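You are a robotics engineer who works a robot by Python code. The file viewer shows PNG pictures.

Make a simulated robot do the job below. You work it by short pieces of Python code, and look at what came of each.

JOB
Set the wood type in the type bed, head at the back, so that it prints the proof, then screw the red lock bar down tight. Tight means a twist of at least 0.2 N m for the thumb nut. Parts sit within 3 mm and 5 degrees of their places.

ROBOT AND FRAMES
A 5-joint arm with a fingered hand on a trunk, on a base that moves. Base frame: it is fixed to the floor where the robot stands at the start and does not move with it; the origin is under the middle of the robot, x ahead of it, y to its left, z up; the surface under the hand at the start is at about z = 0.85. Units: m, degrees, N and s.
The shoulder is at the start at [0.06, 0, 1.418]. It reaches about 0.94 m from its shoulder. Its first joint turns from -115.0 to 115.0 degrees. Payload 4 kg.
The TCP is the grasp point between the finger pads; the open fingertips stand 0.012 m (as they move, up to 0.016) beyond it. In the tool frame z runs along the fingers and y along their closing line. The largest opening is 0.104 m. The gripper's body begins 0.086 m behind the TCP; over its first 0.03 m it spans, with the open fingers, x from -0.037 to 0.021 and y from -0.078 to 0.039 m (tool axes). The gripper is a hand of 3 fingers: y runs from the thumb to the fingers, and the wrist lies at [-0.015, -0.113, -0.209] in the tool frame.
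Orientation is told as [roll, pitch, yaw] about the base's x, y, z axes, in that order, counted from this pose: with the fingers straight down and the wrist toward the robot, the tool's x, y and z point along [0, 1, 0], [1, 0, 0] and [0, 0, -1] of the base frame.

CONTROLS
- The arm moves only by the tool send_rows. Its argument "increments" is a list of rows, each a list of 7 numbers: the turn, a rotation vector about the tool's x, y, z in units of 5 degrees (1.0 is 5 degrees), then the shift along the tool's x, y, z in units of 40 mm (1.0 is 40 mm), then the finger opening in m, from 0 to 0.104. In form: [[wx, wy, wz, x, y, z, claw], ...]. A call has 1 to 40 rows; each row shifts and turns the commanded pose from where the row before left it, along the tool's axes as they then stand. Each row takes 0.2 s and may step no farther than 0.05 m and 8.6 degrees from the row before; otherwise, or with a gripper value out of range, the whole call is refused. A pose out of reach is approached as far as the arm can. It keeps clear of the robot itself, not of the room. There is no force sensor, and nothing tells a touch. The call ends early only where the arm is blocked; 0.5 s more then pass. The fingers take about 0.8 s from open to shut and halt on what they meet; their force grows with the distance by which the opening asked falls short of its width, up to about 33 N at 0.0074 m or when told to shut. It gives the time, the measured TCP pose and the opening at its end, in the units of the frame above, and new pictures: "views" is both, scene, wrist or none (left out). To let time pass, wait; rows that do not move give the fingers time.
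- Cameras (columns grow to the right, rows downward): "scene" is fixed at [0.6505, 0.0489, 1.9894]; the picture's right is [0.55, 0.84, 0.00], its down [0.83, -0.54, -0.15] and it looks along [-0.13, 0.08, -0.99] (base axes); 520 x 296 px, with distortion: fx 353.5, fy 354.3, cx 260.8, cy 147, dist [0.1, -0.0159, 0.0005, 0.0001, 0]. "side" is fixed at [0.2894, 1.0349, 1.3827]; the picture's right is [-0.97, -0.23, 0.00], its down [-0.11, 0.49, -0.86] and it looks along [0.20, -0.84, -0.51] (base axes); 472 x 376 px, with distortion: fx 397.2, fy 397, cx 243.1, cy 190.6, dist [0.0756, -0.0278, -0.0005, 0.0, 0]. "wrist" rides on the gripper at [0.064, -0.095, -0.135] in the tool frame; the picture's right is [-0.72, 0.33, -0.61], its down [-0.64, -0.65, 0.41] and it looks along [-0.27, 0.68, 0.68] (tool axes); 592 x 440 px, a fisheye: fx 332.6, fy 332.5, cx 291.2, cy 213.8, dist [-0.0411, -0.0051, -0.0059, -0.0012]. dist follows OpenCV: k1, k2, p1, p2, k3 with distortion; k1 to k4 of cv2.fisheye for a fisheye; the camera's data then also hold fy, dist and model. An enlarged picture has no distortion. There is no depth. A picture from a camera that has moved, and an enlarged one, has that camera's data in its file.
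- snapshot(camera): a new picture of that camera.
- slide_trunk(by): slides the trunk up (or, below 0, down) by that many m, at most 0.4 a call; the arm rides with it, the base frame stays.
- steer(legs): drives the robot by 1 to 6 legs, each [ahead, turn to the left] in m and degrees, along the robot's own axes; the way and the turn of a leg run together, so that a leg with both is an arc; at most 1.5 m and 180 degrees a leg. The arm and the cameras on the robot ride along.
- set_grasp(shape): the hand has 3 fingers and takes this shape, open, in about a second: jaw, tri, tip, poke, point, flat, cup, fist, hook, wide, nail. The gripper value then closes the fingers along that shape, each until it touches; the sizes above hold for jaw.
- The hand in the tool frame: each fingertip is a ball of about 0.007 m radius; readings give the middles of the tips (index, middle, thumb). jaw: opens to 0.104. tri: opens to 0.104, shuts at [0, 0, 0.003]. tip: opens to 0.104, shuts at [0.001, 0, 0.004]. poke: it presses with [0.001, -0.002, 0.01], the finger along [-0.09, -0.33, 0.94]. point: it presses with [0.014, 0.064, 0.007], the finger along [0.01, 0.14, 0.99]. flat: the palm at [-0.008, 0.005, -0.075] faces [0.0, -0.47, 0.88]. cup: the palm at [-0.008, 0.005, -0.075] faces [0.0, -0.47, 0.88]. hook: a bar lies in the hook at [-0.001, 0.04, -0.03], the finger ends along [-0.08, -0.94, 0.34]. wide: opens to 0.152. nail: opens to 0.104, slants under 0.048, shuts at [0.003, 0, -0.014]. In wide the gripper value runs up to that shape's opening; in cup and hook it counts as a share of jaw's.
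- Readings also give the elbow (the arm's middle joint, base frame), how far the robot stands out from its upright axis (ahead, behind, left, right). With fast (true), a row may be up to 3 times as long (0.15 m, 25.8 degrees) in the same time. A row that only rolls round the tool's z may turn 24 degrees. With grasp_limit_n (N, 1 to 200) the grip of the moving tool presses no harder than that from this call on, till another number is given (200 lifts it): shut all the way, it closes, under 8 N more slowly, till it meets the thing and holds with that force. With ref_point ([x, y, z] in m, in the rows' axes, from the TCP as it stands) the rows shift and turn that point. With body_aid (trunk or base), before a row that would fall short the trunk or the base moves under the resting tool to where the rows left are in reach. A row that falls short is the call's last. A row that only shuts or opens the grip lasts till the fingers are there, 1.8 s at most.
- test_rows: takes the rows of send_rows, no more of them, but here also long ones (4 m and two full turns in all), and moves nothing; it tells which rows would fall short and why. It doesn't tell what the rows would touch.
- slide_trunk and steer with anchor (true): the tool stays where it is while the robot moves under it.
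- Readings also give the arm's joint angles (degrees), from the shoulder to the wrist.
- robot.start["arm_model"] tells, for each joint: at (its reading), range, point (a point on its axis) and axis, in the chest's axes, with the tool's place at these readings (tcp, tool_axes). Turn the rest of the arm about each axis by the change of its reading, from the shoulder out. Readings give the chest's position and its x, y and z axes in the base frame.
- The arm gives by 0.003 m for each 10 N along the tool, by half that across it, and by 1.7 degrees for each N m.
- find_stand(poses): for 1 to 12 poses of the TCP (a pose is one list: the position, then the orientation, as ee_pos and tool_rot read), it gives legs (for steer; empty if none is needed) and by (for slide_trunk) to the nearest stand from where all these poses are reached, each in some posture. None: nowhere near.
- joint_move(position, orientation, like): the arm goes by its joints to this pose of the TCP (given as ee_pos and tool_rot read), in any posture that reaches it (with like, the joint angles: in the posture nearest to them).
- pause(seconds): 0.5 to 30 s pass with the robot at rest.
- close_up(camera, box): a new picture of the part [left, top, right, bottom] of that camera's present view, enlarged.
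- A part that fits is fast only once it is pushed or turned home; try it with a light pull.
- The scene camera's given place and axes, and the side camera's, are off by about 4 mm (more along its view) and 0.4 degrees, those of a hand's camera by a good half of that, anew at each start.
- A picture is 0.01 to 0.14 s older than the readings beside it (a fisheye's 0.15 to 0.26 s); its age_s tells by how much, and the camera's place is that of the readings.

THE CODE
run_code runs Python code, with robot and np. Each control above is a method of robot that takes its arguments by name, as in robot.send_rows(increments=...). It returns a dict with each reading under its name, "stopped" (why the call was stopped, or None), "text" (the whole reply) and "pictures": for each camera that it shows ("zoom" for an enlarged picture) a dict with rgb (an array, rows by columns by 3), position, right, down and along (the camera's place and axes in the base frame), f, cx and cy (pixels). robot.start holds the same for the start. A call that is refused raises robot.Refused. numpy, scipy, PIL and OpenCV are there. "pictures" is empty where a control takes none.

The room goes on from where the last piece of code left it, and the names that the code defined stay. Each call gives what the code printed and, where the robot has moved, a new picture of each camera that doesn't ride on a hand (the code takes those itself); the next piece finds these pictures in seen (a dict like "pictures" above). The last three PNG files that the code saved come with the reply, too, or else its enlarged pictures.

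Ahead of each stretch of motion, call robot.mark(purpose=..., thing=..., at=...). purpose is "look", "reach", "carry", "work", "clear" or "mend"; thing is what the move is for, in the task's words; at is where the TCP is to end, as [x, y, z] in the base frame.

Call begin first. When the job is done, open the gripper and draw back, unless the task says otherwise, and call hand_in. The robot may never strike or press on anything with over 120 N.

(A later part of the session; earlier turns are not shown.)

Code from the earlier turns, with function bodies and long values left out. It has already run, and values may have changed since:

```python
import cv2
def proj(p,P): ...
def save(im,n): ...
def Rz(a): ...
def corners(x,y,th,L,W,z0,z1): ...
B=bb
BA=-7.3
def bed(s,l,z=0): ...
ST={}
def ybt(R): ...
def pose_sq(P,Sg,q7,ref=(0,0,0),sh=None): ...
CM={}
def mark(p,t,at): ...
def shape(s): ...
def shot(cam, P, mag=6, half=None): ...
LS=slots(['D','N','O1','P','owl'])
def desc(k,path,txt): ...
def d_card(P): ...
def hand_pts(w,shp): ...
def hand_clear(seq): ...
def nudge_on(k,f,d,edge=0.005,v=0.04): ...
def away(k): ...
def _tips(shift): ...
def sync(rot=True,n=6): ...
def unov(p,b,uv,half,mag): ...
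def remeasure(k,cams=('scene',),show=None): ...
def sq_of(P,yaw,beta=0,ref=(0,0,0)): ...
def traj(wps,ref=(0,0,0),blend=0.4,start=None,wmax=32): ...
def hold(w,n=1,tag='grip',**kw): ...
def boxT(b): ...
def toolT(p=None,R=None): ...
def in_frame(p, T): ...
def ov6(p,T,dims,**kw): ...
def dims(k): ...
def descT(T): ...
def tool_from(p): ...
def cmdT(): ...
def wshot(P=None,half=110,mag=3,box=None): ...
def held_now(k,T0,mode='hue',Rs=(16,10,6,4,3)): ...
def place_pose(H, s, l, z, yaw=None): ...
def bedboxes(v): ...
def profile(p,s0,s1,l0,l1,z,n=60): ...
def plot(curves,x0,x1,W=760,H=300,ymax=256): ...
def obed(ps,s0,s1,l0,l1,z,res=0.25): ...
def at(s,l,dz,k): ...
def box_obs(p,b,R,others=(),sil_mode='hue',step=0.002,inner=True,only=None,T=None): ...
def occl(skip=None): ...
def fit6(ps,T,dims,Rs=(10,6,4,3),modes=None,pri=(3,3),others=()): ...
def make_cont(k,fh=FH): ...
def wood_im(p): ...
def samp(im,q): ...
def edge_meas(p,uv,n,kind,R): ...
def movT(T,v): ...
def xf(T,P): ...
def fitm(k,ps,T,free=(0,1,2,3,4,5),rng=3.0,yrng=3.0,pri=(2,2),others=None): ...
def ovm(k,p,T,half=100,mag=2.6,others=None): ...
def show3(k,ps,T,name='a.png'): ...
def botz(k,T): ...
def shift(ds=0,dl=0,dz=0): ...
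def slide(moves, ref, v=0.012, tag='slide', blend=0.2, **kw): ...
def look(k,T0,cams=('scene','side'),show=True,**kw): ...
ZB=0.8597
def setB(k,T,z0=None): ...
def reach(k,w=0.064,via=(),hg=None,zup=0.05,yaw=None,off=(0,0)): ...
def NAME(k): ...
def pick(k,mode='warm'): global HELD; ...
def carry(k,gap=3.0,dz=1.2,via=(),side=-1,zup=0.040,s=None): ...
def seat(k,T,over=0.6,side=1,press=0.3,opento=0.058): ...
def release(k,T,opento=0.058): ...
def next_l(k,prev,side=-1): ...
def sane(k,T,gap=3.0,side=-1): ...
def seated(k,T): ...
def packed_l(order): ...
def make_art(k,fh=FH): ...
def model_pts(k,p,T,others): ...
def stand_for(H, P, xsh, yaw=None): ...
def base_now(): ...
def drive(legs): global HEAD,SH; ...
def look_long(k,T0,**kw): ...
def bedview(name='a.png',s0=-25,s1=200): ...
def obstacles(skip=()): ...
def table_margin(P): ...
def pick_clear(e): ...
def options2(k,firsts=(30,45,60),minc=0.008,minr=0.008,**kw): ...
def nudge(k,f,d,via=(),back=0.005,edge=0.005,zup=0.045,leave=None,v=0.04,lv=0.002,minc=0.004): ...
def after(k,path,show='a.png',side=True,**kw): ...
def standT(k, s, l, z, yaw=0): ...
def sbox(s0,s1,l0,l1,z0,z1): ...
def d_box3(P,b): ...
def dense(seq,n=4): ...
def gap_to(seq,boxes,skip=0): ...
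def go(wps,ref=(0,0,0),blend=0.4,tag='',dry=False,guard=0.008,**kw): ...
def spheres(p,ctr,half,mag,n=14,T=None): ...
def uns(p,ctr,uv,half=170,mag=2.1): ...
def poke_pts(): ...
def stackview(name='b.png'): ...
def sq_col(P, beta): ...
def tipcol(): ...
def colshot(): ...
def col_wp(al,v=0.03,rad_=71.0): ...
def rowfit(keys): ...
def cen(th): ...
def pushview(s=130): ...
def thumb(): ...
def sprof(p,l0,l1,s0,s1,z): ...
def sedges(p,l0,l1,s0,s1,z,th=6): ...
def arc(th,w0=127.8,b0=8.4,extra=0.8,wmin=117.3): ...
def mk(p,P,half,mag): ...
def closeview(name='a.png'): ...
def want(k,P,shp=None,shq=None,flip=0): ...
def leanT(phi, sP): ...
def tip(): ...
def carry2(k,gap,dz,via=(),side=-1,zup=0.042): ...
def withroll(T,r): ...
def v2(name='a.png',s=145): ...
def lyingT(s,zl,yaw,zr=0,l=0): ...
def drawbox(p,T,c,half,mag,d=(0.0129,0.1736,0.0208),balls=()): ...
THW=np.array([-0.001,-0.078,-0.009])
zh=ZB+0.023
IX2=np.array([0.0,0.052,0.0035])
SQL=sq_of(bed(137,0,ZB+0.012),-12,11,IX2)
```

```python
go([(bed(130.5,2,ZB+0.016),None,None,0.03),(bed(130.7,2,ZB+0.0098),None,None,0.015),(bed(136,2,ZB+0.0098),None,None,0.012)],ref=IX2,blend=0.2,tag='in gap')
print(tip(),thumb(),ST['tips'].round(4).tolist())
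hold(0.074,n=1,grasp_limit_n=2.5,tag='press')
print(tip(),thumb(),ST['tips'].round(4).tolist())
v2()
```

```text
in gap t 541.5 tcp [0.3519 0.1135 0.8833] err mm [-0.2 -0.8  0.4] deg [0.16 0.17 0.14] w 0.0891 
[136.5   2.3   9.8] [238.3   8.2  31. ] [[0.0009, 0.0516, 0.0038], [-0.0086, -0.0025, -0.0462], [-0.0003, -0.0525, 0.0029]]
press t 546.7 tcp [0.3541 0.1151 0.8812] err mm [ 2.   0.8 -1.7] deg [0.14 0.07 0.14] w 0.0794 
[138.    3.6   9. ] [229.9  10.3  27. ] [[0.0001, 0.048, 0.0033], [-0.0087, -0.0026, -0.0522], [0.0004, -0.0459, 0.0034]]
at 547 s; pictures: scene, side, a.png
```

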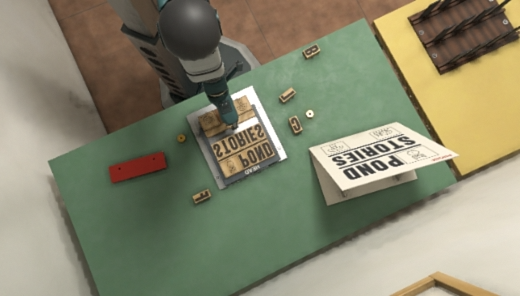

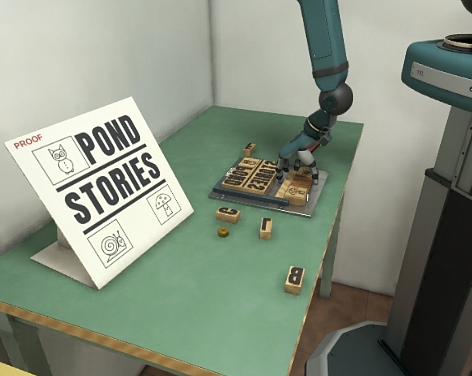

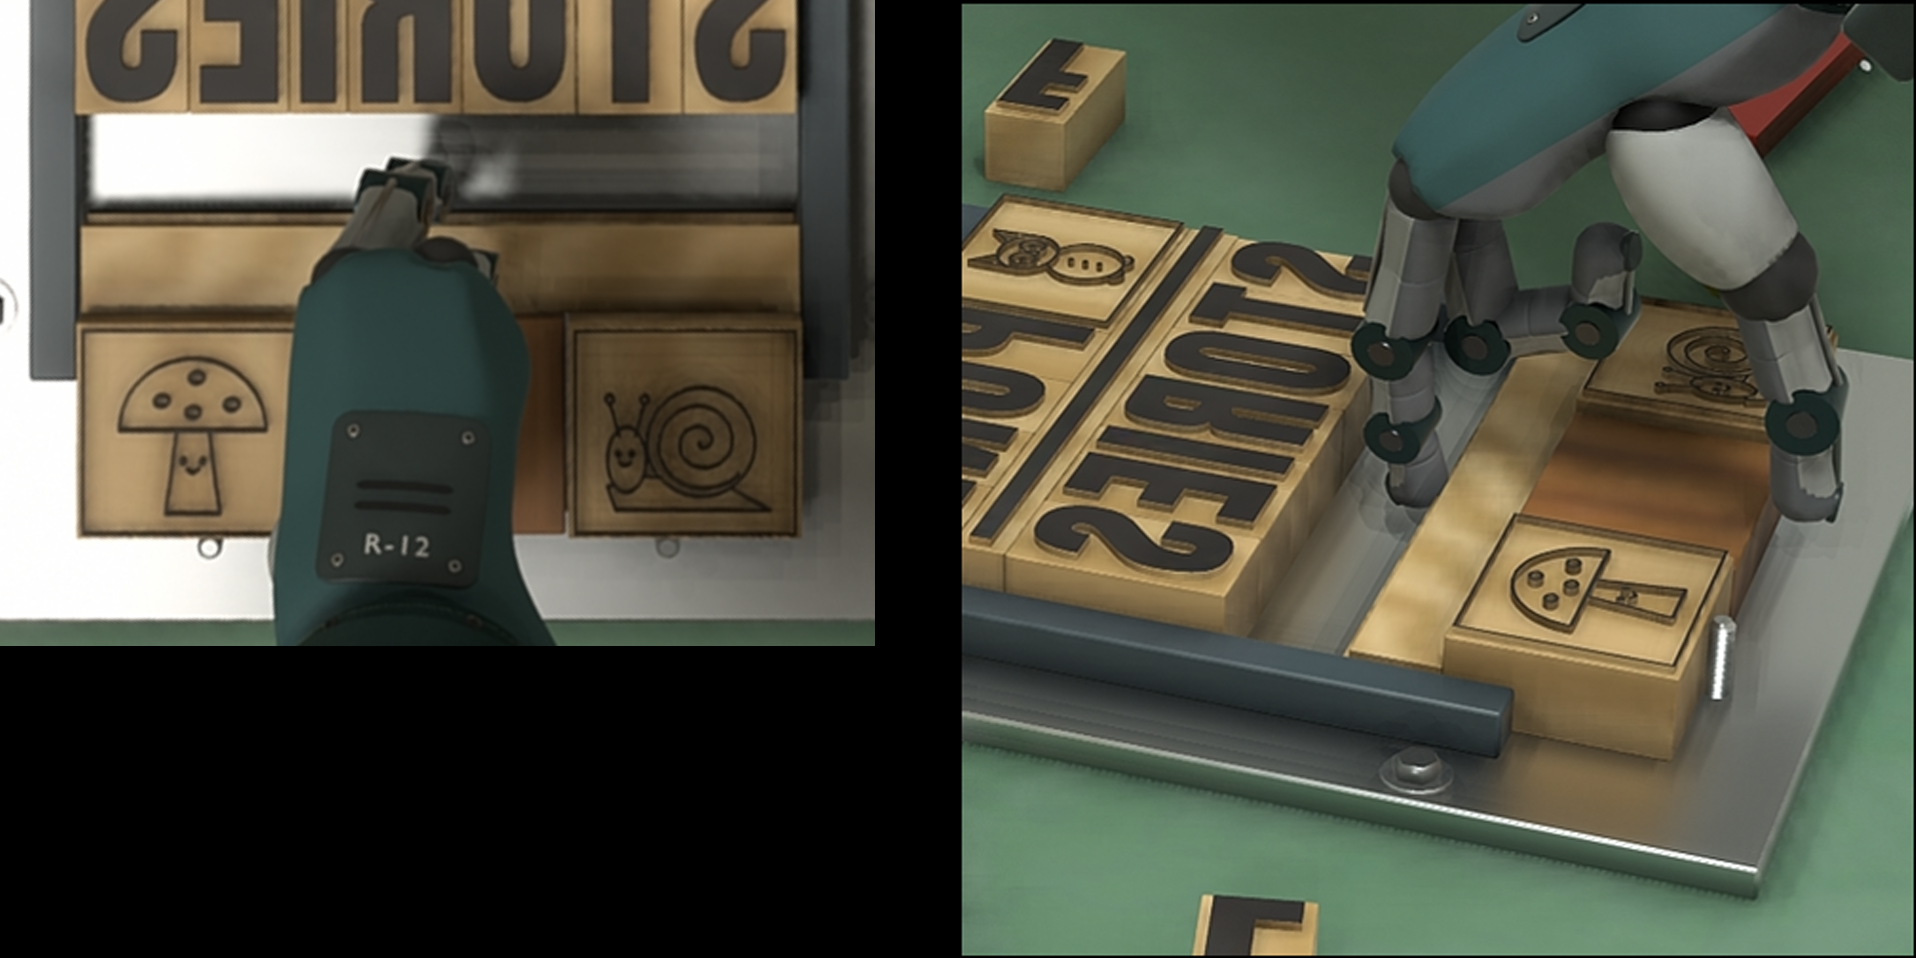

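```python
go([(bed(136,2,ZB+0.016),None,None,0.016)],ref=IX2,blend=0.2,tag='lift')
print(tip(),ST['tips'].round(4).tolist())
def v3():
    sd=shot('side',bed(160,30,ZB+0.015),half=36); save(cv2.resize(sd['rgb'],None,fx=2,fy=2,interpolation=cv2.INTER_CUBIC),'a.png')
v3()
```

```text
lift t 547.8 tcp [0.354  0.1138 0.8885] err mm [ 1.9 -0.5 -0.6] deg [ 0.02 -0.    0.06] w 0.0794 
[137.9   2.2  16.4] [[0.0001, 0.048, 0.0033], [-0.0087, -0.0026, -0.0522], [0.0004, -0.0459, 0.0034]]
at 548 s; pictures: scene, side, a.png
```

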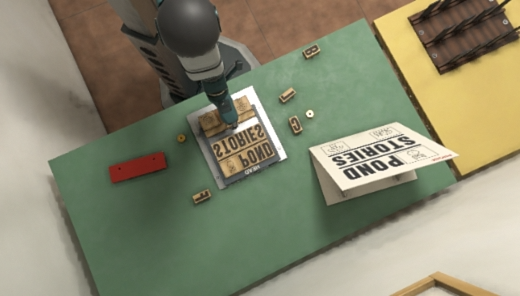

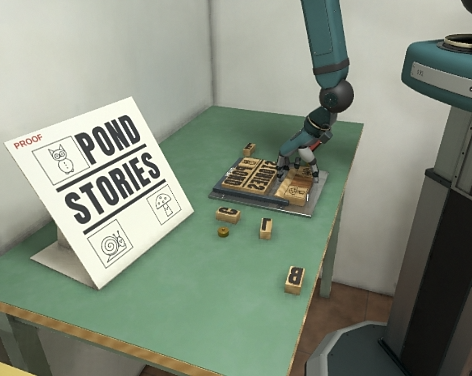

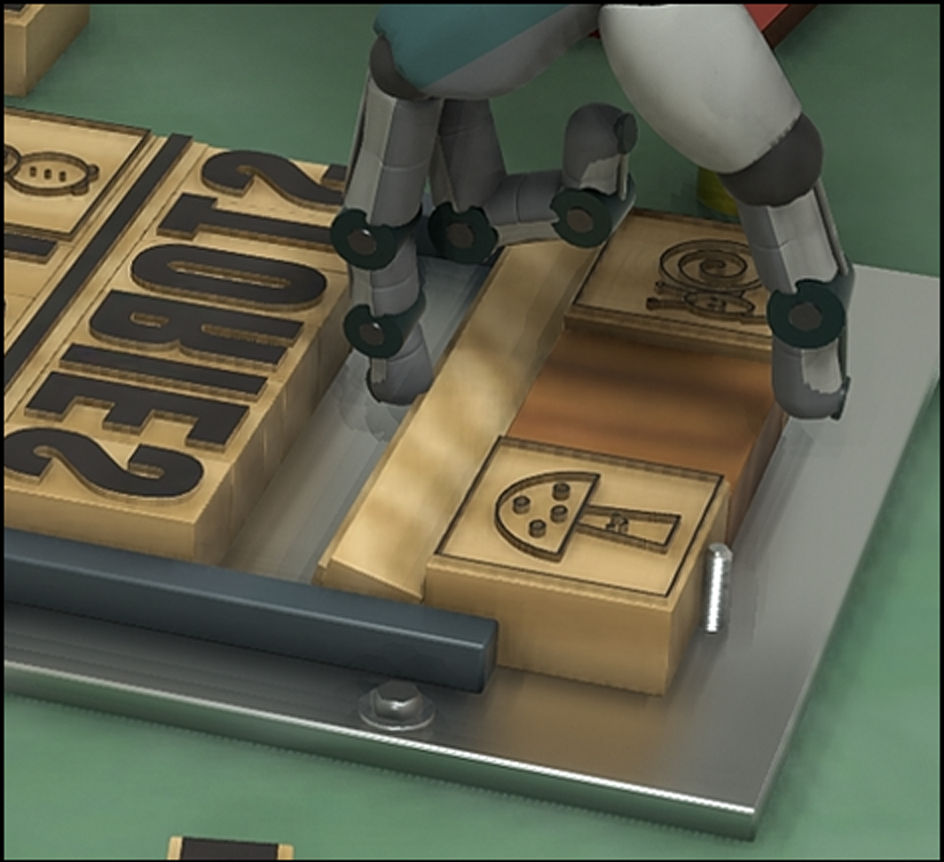

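```python
go([(bed(136.6,2,ZB+0.0212),None,None,0.014),(bed(138.3,2,ZB+0.025),None,None,0.014),(bed(139.6,2,ZB+0.0265),None,None,0.014)],ref=IX2,blend=0.2,tag='lift')
print(tip(),ST['tips'].round(4).tolist())
v3()
```

```text
lift t 549.4 tcp [0.35   0.1146 0.8986] err mm [ 1.5 -0.2 -1. ] deg [-0.01  0.31  0.19] w 0.0749 
[145.8   2.5  25.9] [[-0.0001, 0.0444, 0.0044], [-0.0089, -0.0038, -0.0467], [0.0004, -0.0449, 0.0035]]
at 549 s; pictures: scene, side, a.png
```

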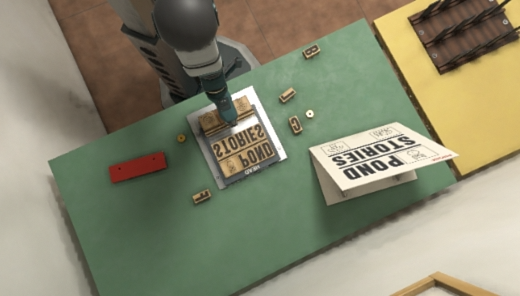

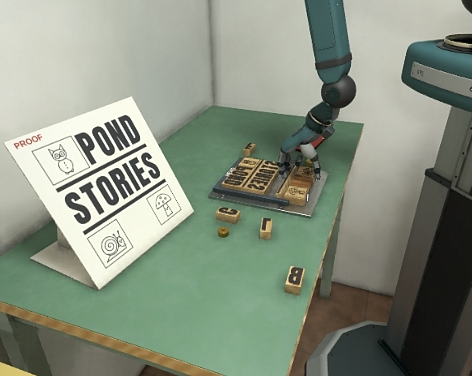

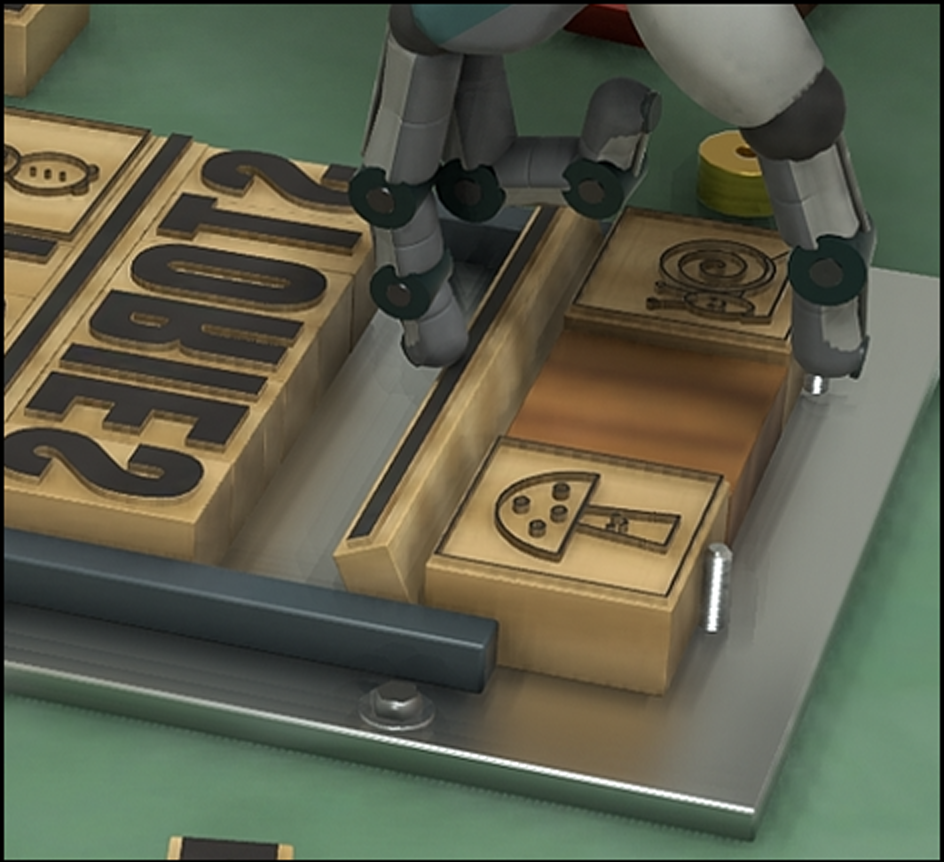

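```python
go([(bed(143.8,2,ZB+0.0272),None,None,0.012)],ref=IX2,blend=0.2,tag='over')
print(tip(),ST['tips'].round(4).tolist())
v3()
```

```text
over t 550.2 tcp [0.3465 0.1161 0.8997] err mm [ 2.1  0.6 -0.6] deg [-0.03  0.21  0.31] w 0.0749 
[149.4   3.5  27.1] [[-0.0001, 0.0444, 0.0044], [-0.0089, -0.0038, -0.0467], [0.0004, -0.0449, 0.0035]]
at 550 s; pictures: scene, side, a.png
```

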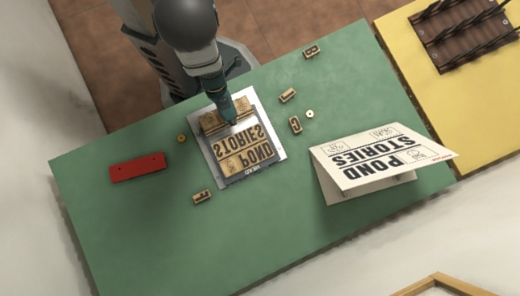

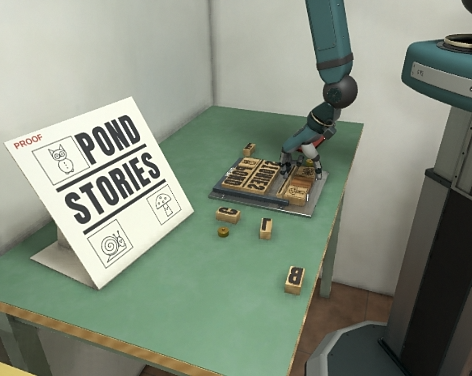

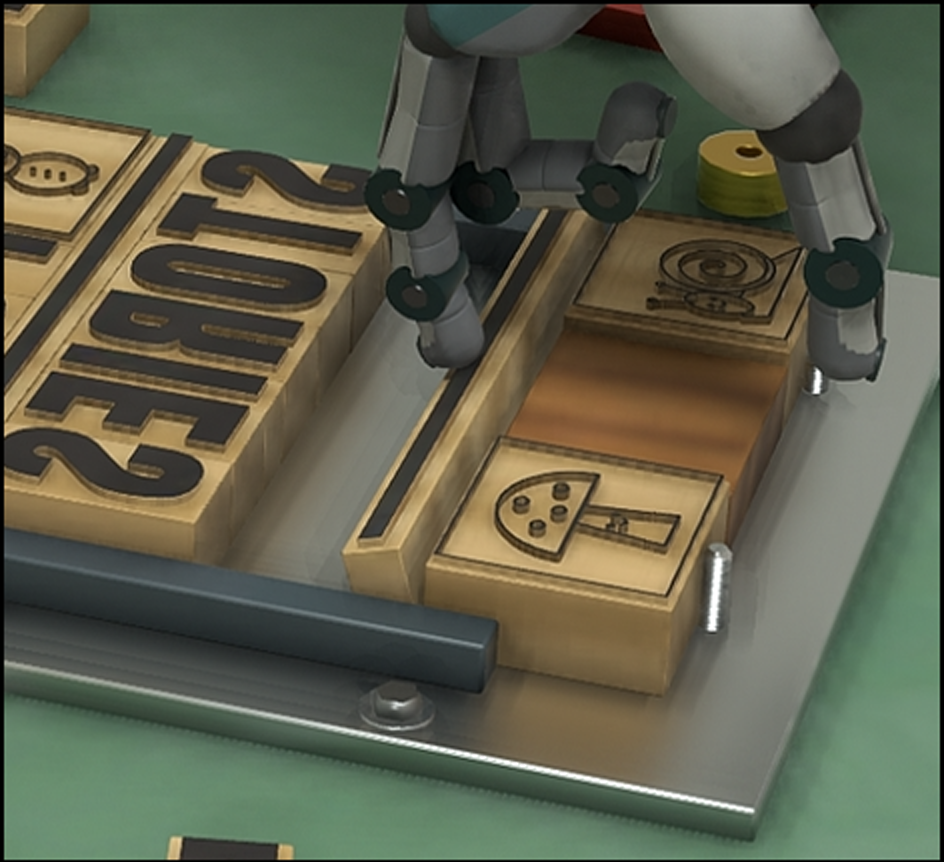

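```python
go([(bed(148,2,ZB+0.0278),None,None,0.012),(bed(148.8,2,ZB+0.0305),None,None,0.012),(bed(148.8,2,ZB+0.042),None,None,0.03)],ref=IX2,blend=0.2,tag='over')
print(tip(),ST['tips'].round(4).tolist())
v2()
```

```text
over t 551.7 tcp [0.3421 0.1166 0.9137] err mm [ 2.6  0.3 -1.4] deg [-0.11  0.33  0.39] w 0.0751 
[153.9   3.4  41. ] [[-0.0001, 0.0444, 0.0044], [-0.0089, -0.0038, -0.0467], [0.0004, -0.0449, 0.0035]]
at 552 s; pictures: scene, side, a.png
```

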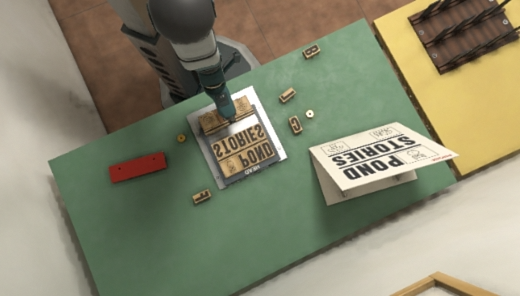

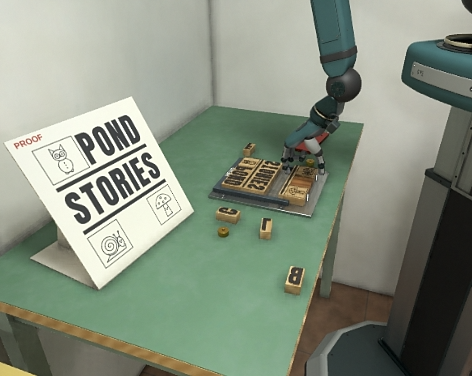

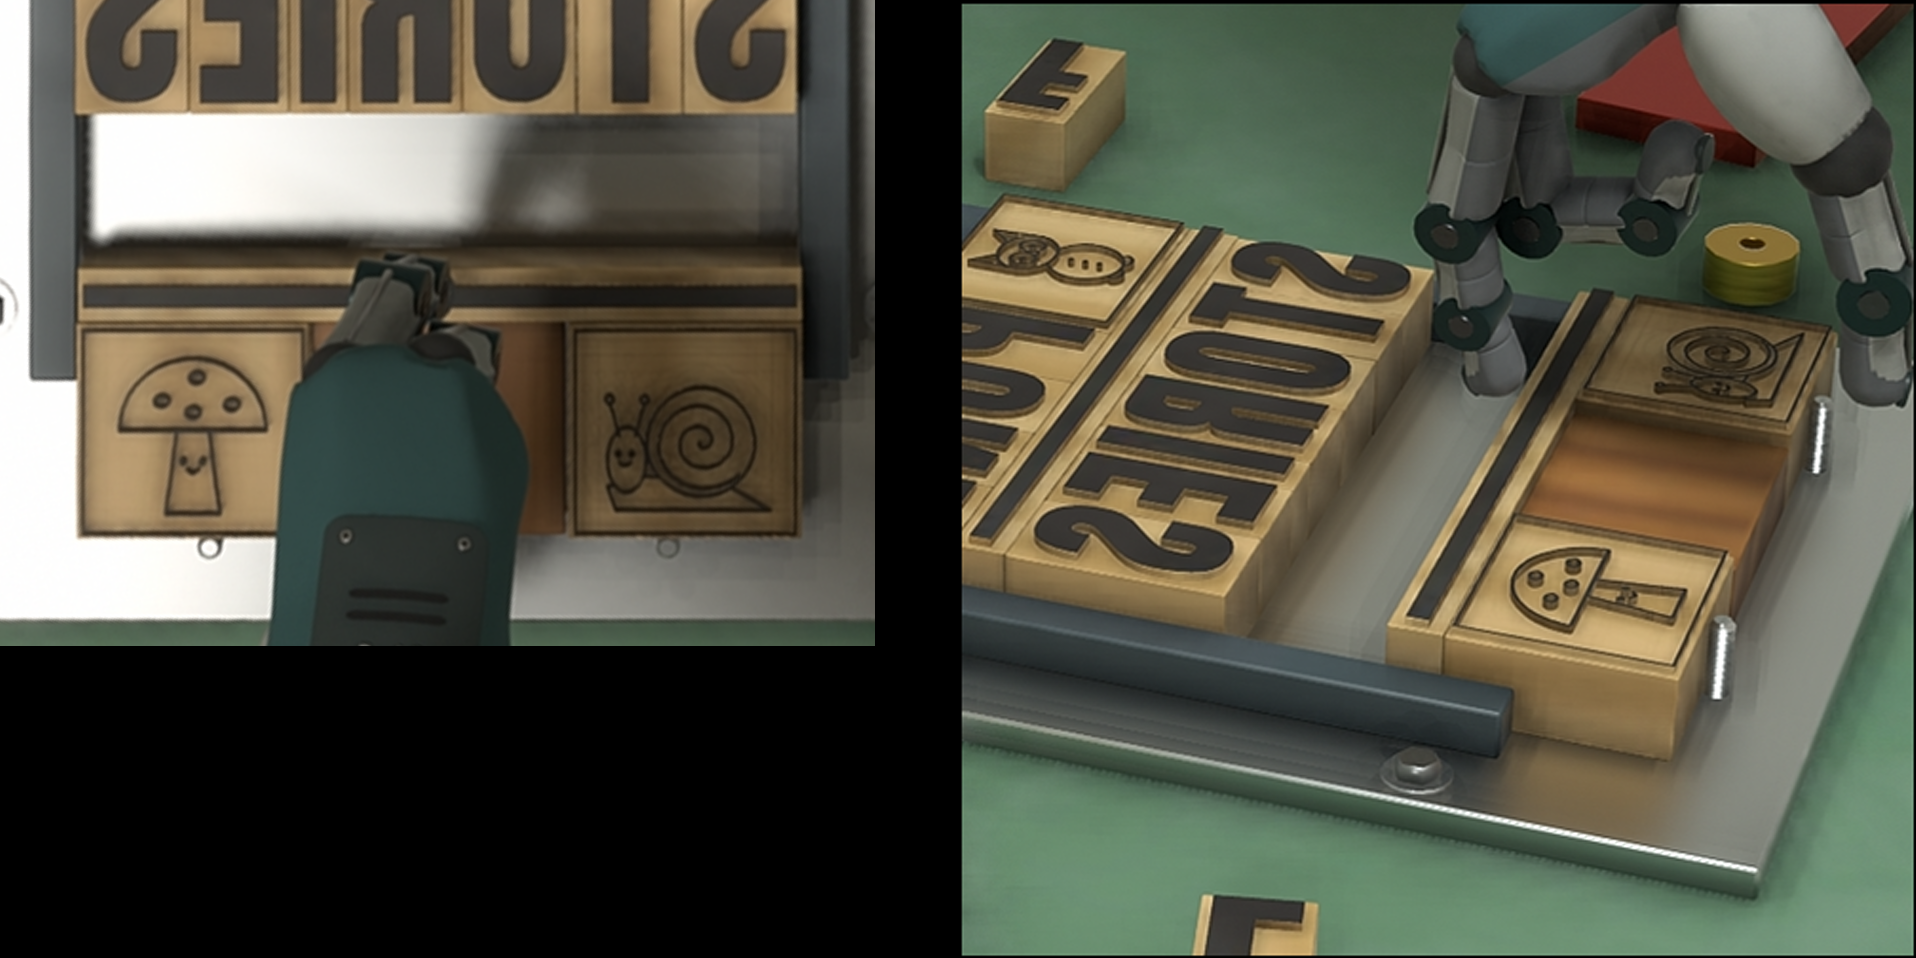

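```python
TH2=np.array([0.0,-0.052,0.003])
SQT2=sq_of(bed(205,0,ZB+0.01),-12,-17,TH2)
mark('work','push line three home',bed(187,0,ZB+0.01))
go([(bed(236,0,ZB+0.05),SQT2,0.09,0.09),(bed(233,0,ZB+0.0105),None,None,0.05)],ref=TH2,tag='behind blank',grasp_limit_n=8)
print(thumb(),tip(),ST['tips'].round(4).tolist())
go([(bed(195,0,ZB+0.0105),None,None,0.03),(bed(186.5,0,ZB+0.0105),None,None,0.012)],ref=TH2,blend=0.2,tag='blank home')
print(thumb(),ST['tips'].round(4).tolist())
v2()
```

```text
behind blank t 554.4 tcp [0.3543 0.1044 0.8861] err mm [ 1.7  0.6 -2.2] deg [0.23 0.15 0.22] w 0.0911 
[232.3   0.7   7.8] [132.4  -9.5  37.3] [[-0.0005, 0.0517, 0.0043], [-0.0089, -0.0038, -0.0467], [0.0, -0.053, 0.0035]]
blank home t 557.0 tcp [0.4011 0.099  0.8877] err mm [ 2.1 -0.2 -0.6] deg [0.32 0.14 0.03] w 0.0904 
[187.8   0.5  10.7] [[-0.0005, 0.0517, 0.0043], [-0.0089, -0.0038, -0.0467], [0.0, -0.055, 0.0015]]
at 557 s; pictures: scene, side, a.png
```

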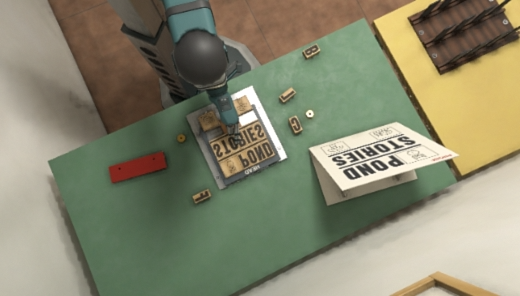

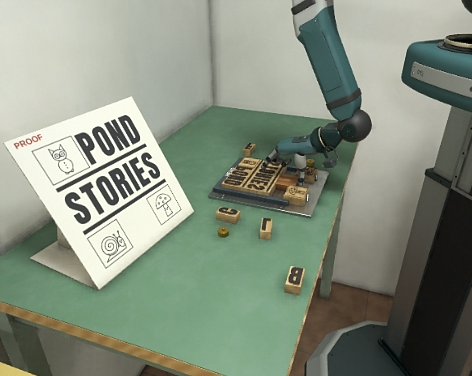

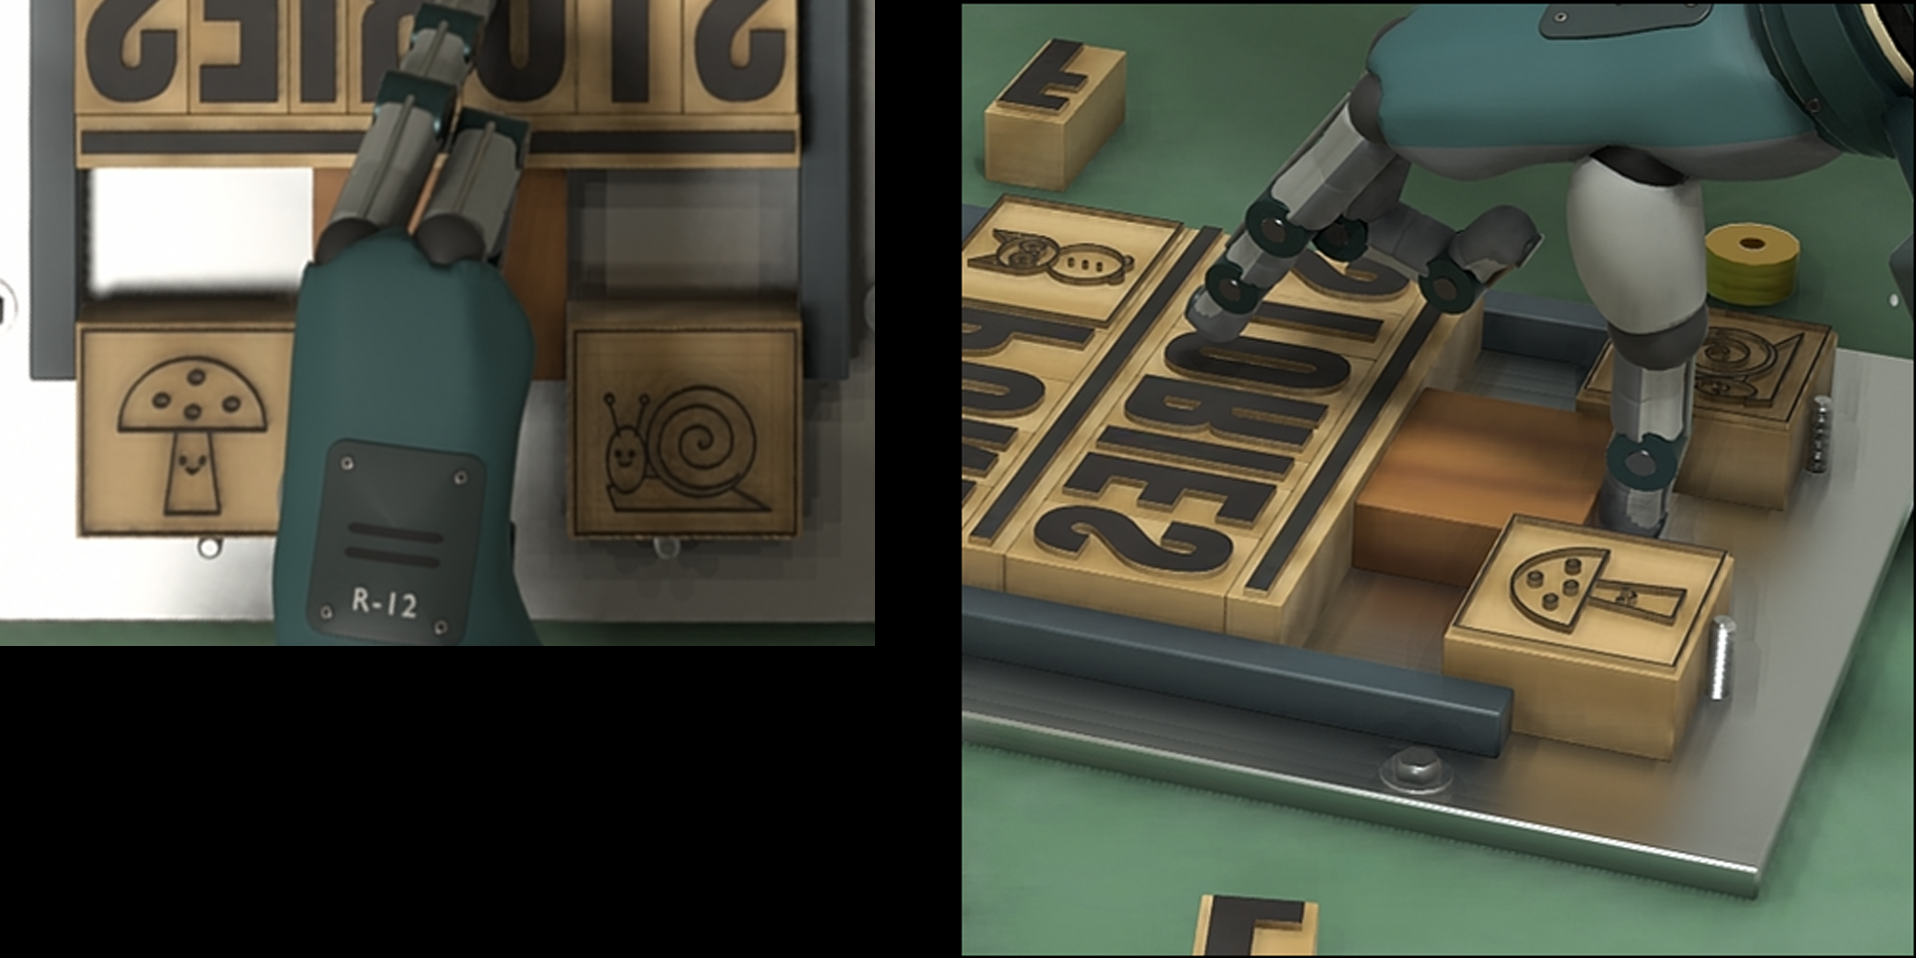

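```python
zz=ZB+0.011
go([(bed(232,0,zz),None,None,0.05),(bed(233,20,zz),None,None,0.06),(bed(231,41.5,zz),None,None,0.05),(bed(212,42,zz),None,None,0.02)],ref=TH2,blend=0.2,tag='mush')
print(thumb(),ST['tips'].round(4).tolist())
v2()
```

```text
mush t 560.3 tcp [0.3817 0.1513 0.8882] err mm [ 1.7  0.9 -0.6] deg [ 0.28 -0.02  0.04] w 0.0914 
[211.7  43.   10.3] [[-0.0005, 0.0517, 0.0043], [-0.0089, -0.0038, -0.0467], [-0.0001, -0.0532, 0.0028]]
at 560 s; pictures: scene, side, a.png
```

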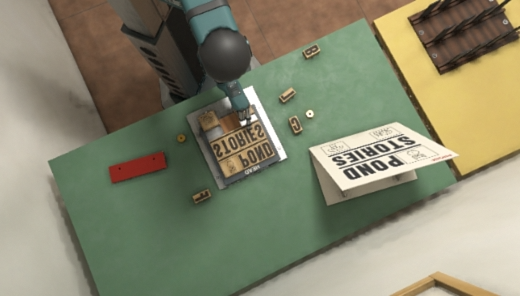

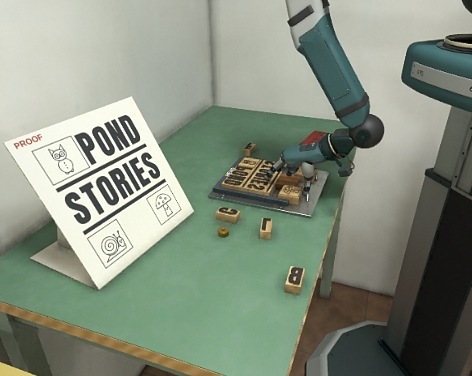

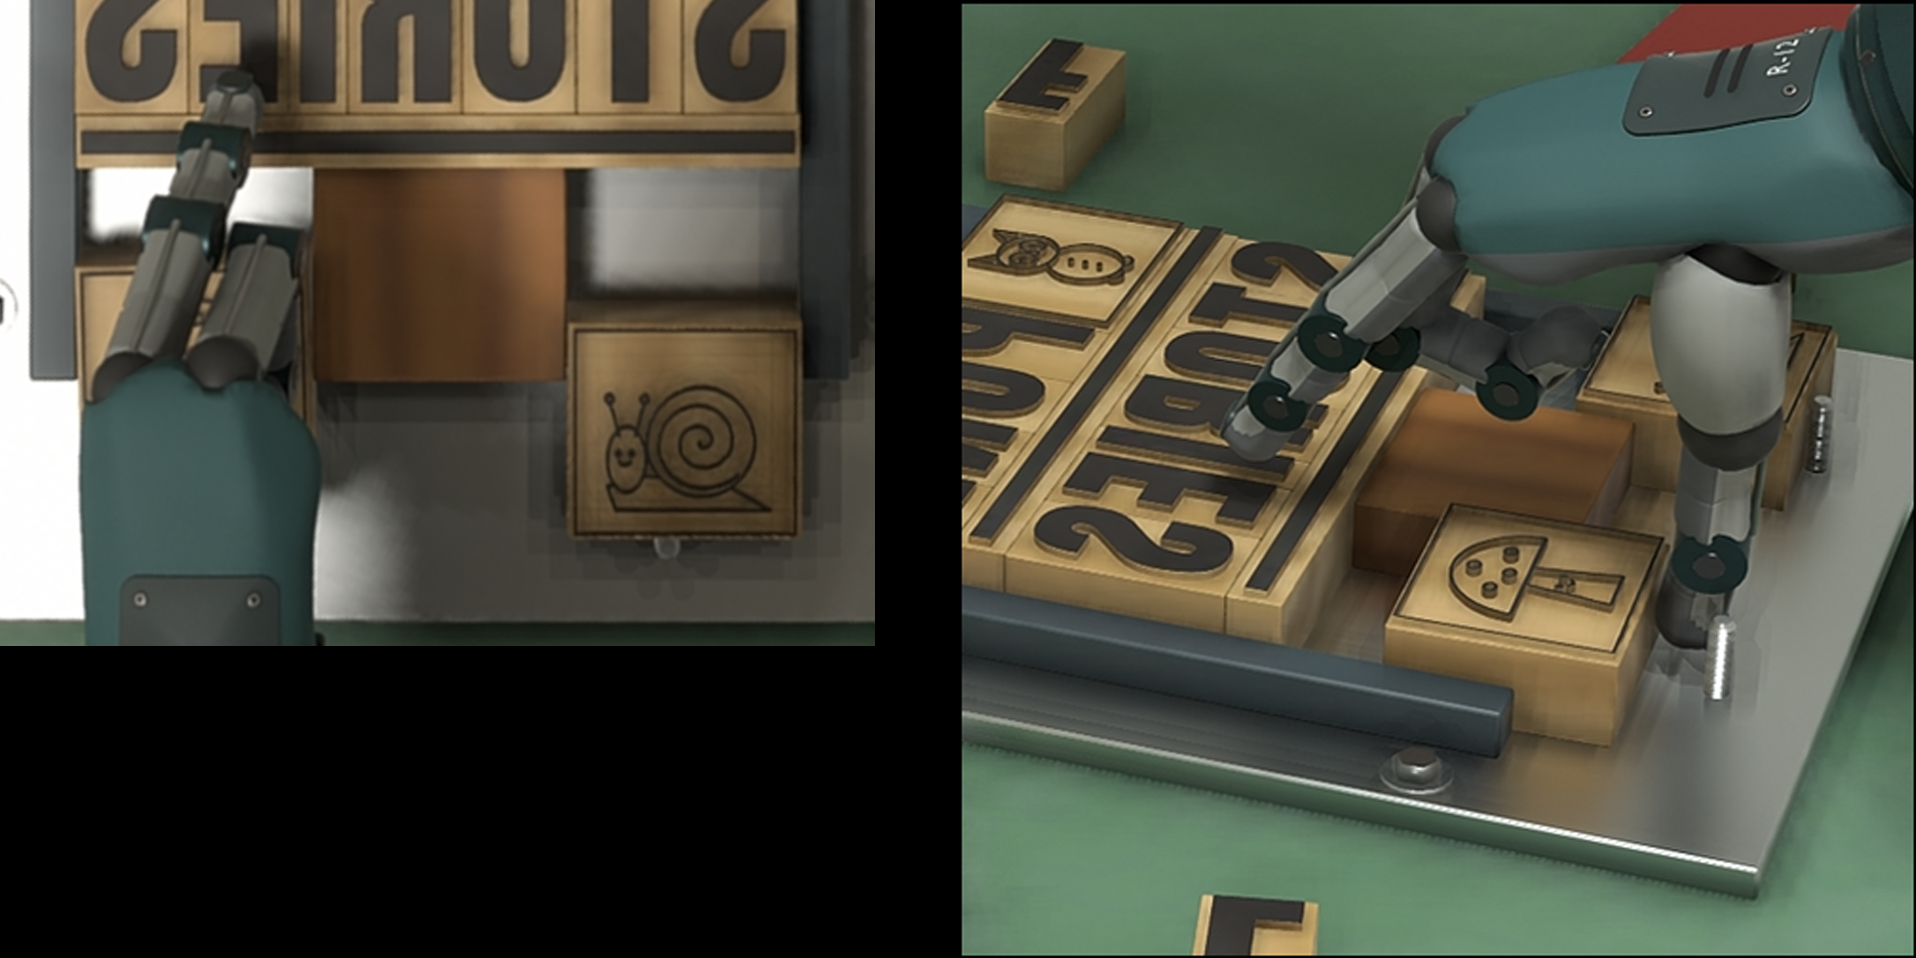

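```python
go([(bed(195,43,zz),None,None,0.025),(bed(186.3,43,zz),None,None,0.012)],ref=TH2,blend=0.2,tag='mush home')
print(thumb(),ST['tips'].round(4).tolist())
go([(bed(200,41,zz),None,None,0.04),(bed(228,5,zz),None,None,0.07),(bed(233,-20,zz),None,None,0.06),(bed(231,-41.5,zz),None,None,0.05),(bed(212,-42,zz),None,None,0.02),(bed(195,-43,zz),None,None,0.025),(bed(186.3,-43,zz),None,None,0.012)],ref=TH2,blend=0.2,tag='snail home')
print(thumb(),ST['tips'].round(4).tolist())
sc,sd=v2()
for l0,l1,z in ((65,80,0.0208),(-80,-72,0.0208),(10,25,0.0174)): print(sedges(sc,l0,l1,125,135,ZB+0.0208,th=15),sedges(sc,l0,l1,176,188,ZB+z,th=15))
```

```text
mush home t 562.5 tcp [0.4063 0.1474 0.8884] err mm [ 0.6 -1.  -0.4] deg [0.29 0.08 0.08] w 0.0909 
[189.1  41.8  10.1] [[-0.0005, 0.0517, 0.0043], [-0.0089, -0.0038, -0.0467], [-0.0001, -0.0556, 0.0026]]
snail home t 567.8 tcp [0.3935 0.0507 0.888 ] err mm [ 1.5  0.2 -0.8] deg [0.4  0.29 0.1 ] w 0.0917 
[187.8 -42.8  10.9] [[-0.0005, 0.0517, 0.0043], [-0.0089, -0.0038, -0.0467], [-0.0009, -0.0545, 0.002]]
[(np.float64(126.95), 92), (np.float64(130.15), -97), (np.float64(131.25), 51), (np.float64(132.25), -50), (np.float64(133.35), 90)] [(np.float64(180.9), -74), (np.float64(182.45), 140)]
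[(np.float64(126.8), 31), (np.float64(129.95), -18), (np.float64(132.2), -18), (np.float64(133.25), 32)] [(np.float64(176.4), 20), (np.float64(180.95), -20), (np.float64(182.0), 25)]
[(np.float64(126.85), 119), (np.float64(130.05), -71)] [(np.float64(182.25), 93)]
at 568 s; pictures: scene, side, a.png
```

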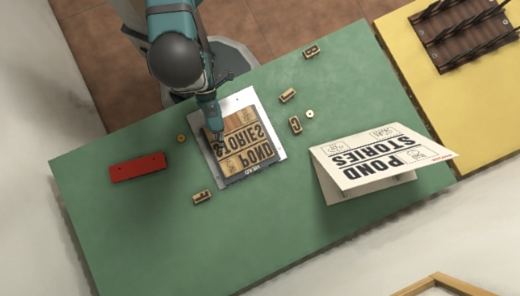

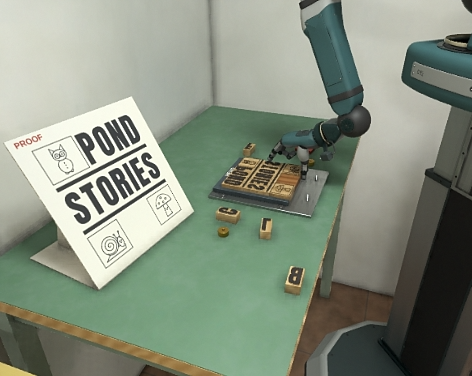

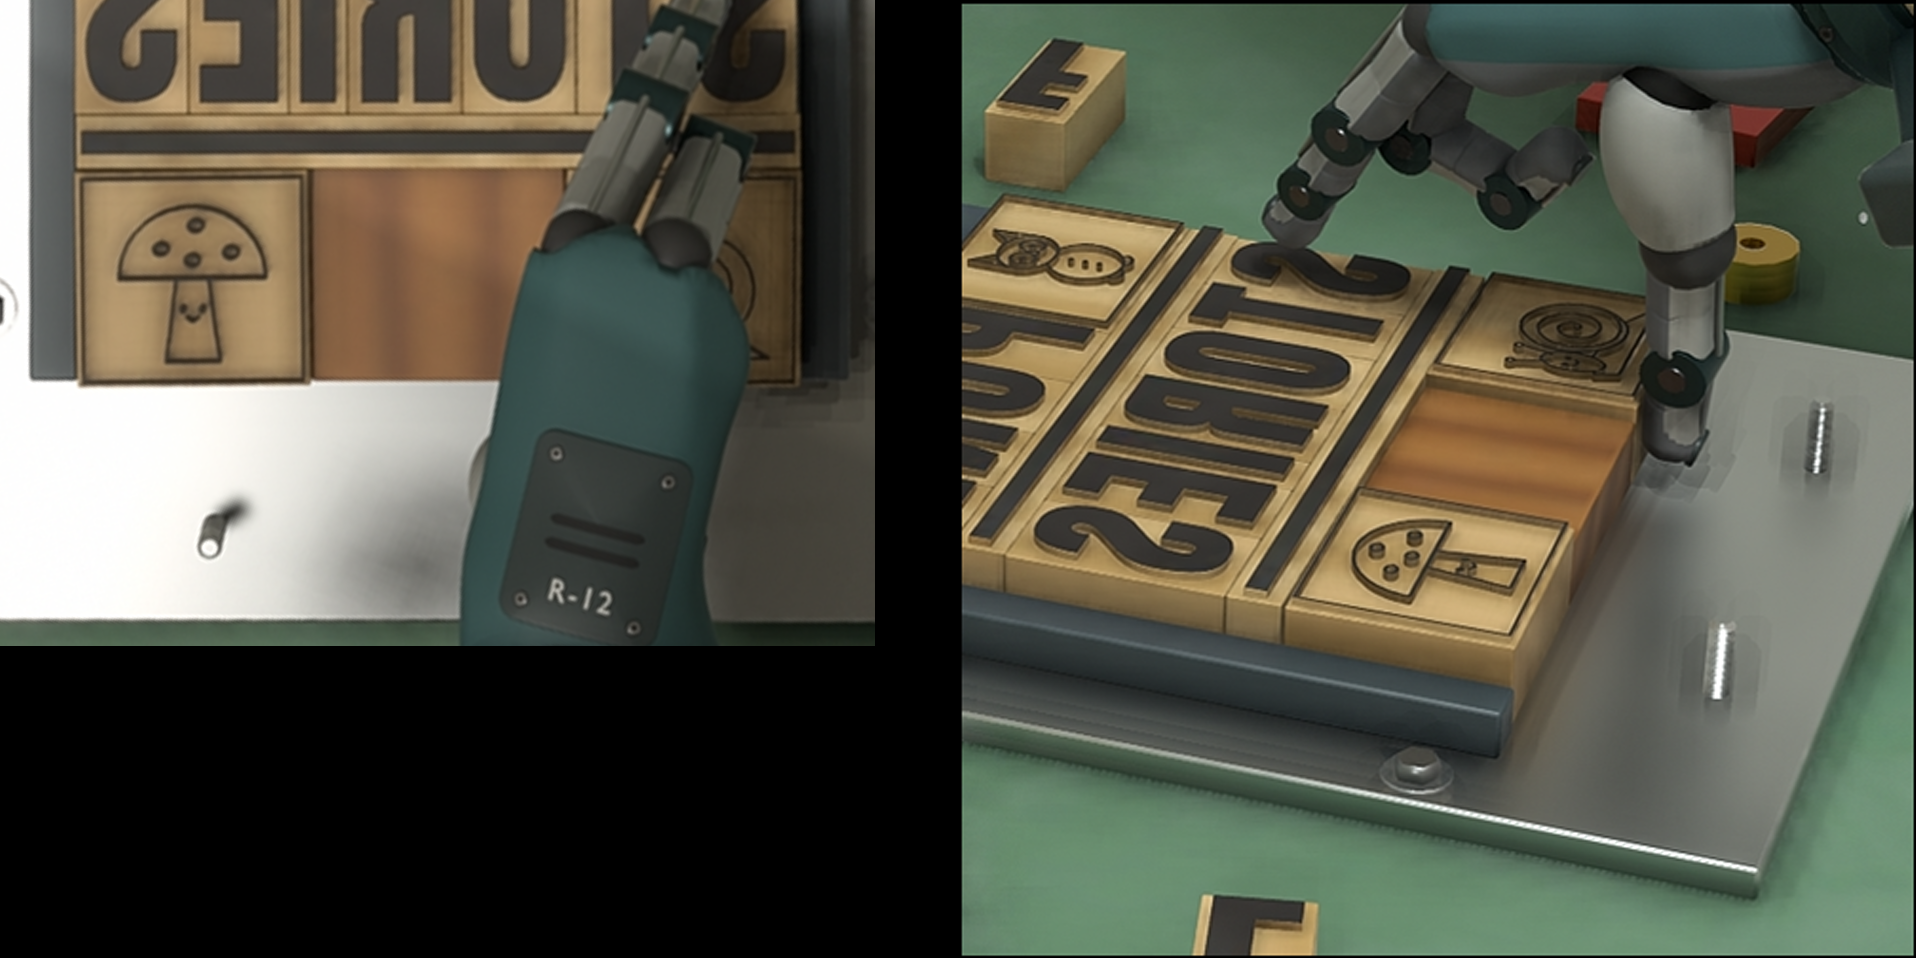

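```python
for k in ('mush','blank','snail'):
    B[k][:2]=bed(156.1,LS[k],0)[:2]; B[k][2]=BA
b=B['bar']; c_=corners(*b).mean(0)
pb=shot('scene',c_,half=36); pbs=shot('side',c_,half=30)
def oloc(p,b,z,x0,x1,y0,y1,res):
    xs=np.arange(x1,x0,-res); ys=np.arange(y1,y0,-res); Rm=Rz(b[2]); P=np.r_[b[:2],z]+xs[:,None,None]/1000*Rm[:,0]+ys[None,:,None]/1000*Rm[:,1]
    uv=proj(p,P).astype(np.float32); return cv2.remap(p['rgb'],uv[...,0],uv[...,1],cv2.INTER_CUBIC),xs,ys
im,xs,ys=oloc(pb,b,b[6],-40,40,-100,100,0.125); save(im,'a.png'); save(cv2.resize(pbs['rgb'],None,fx=2.5,fy=2.5,interpolation=cv2.INTER_CUBIC),'b.png')
red=im[...,0].astype(float)-im[...,1]
from scipy.ndimage import gaussian_filter1d, label, center_of_mass
def edge_pos(v,coord,lo,hi):
    g=np.abs(gaussian_filter1d(v,3,order=1)); m=(coord>lo)&(coord<hi); i=np.argmax(g*m); sl=slice(i-6,i+7); return float((coord[sl]*g[sl]).sum()/g[sl].sum())
Rch=im[...,0].astype(float)
for y0 in (-70,0,70):
    m=np.abs(ys-y0)<10; v=Rch[:,m].mean(1); print('x edges',y0,round(edge_pos(v,xs,-32,-22),2),round(edge_pos(v,xs,22,32),2))
for x0 in (-5,15):
    m=np.abs(xs-x0)<6; v=Rch[m].mean(0); print('y edges',x0,round(edge_pos(v,ys,-92,-82),2),round(edge_pos(v,ys,82,92),2))
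print(b)
```

```text
x edges -70 -26.63 27.41
x edges 0 -26.61 27.5
x edges 70 -26.74 27.52
y edges -5 -87.1 87.79
y edges 15 -87.08 87.81
[  0.33757675  -0.21935396 -16.76482879   0.05382594   0.17466331
   0.85158898   0.85970301]
at 568 s; pictures: a.png, b.png
```

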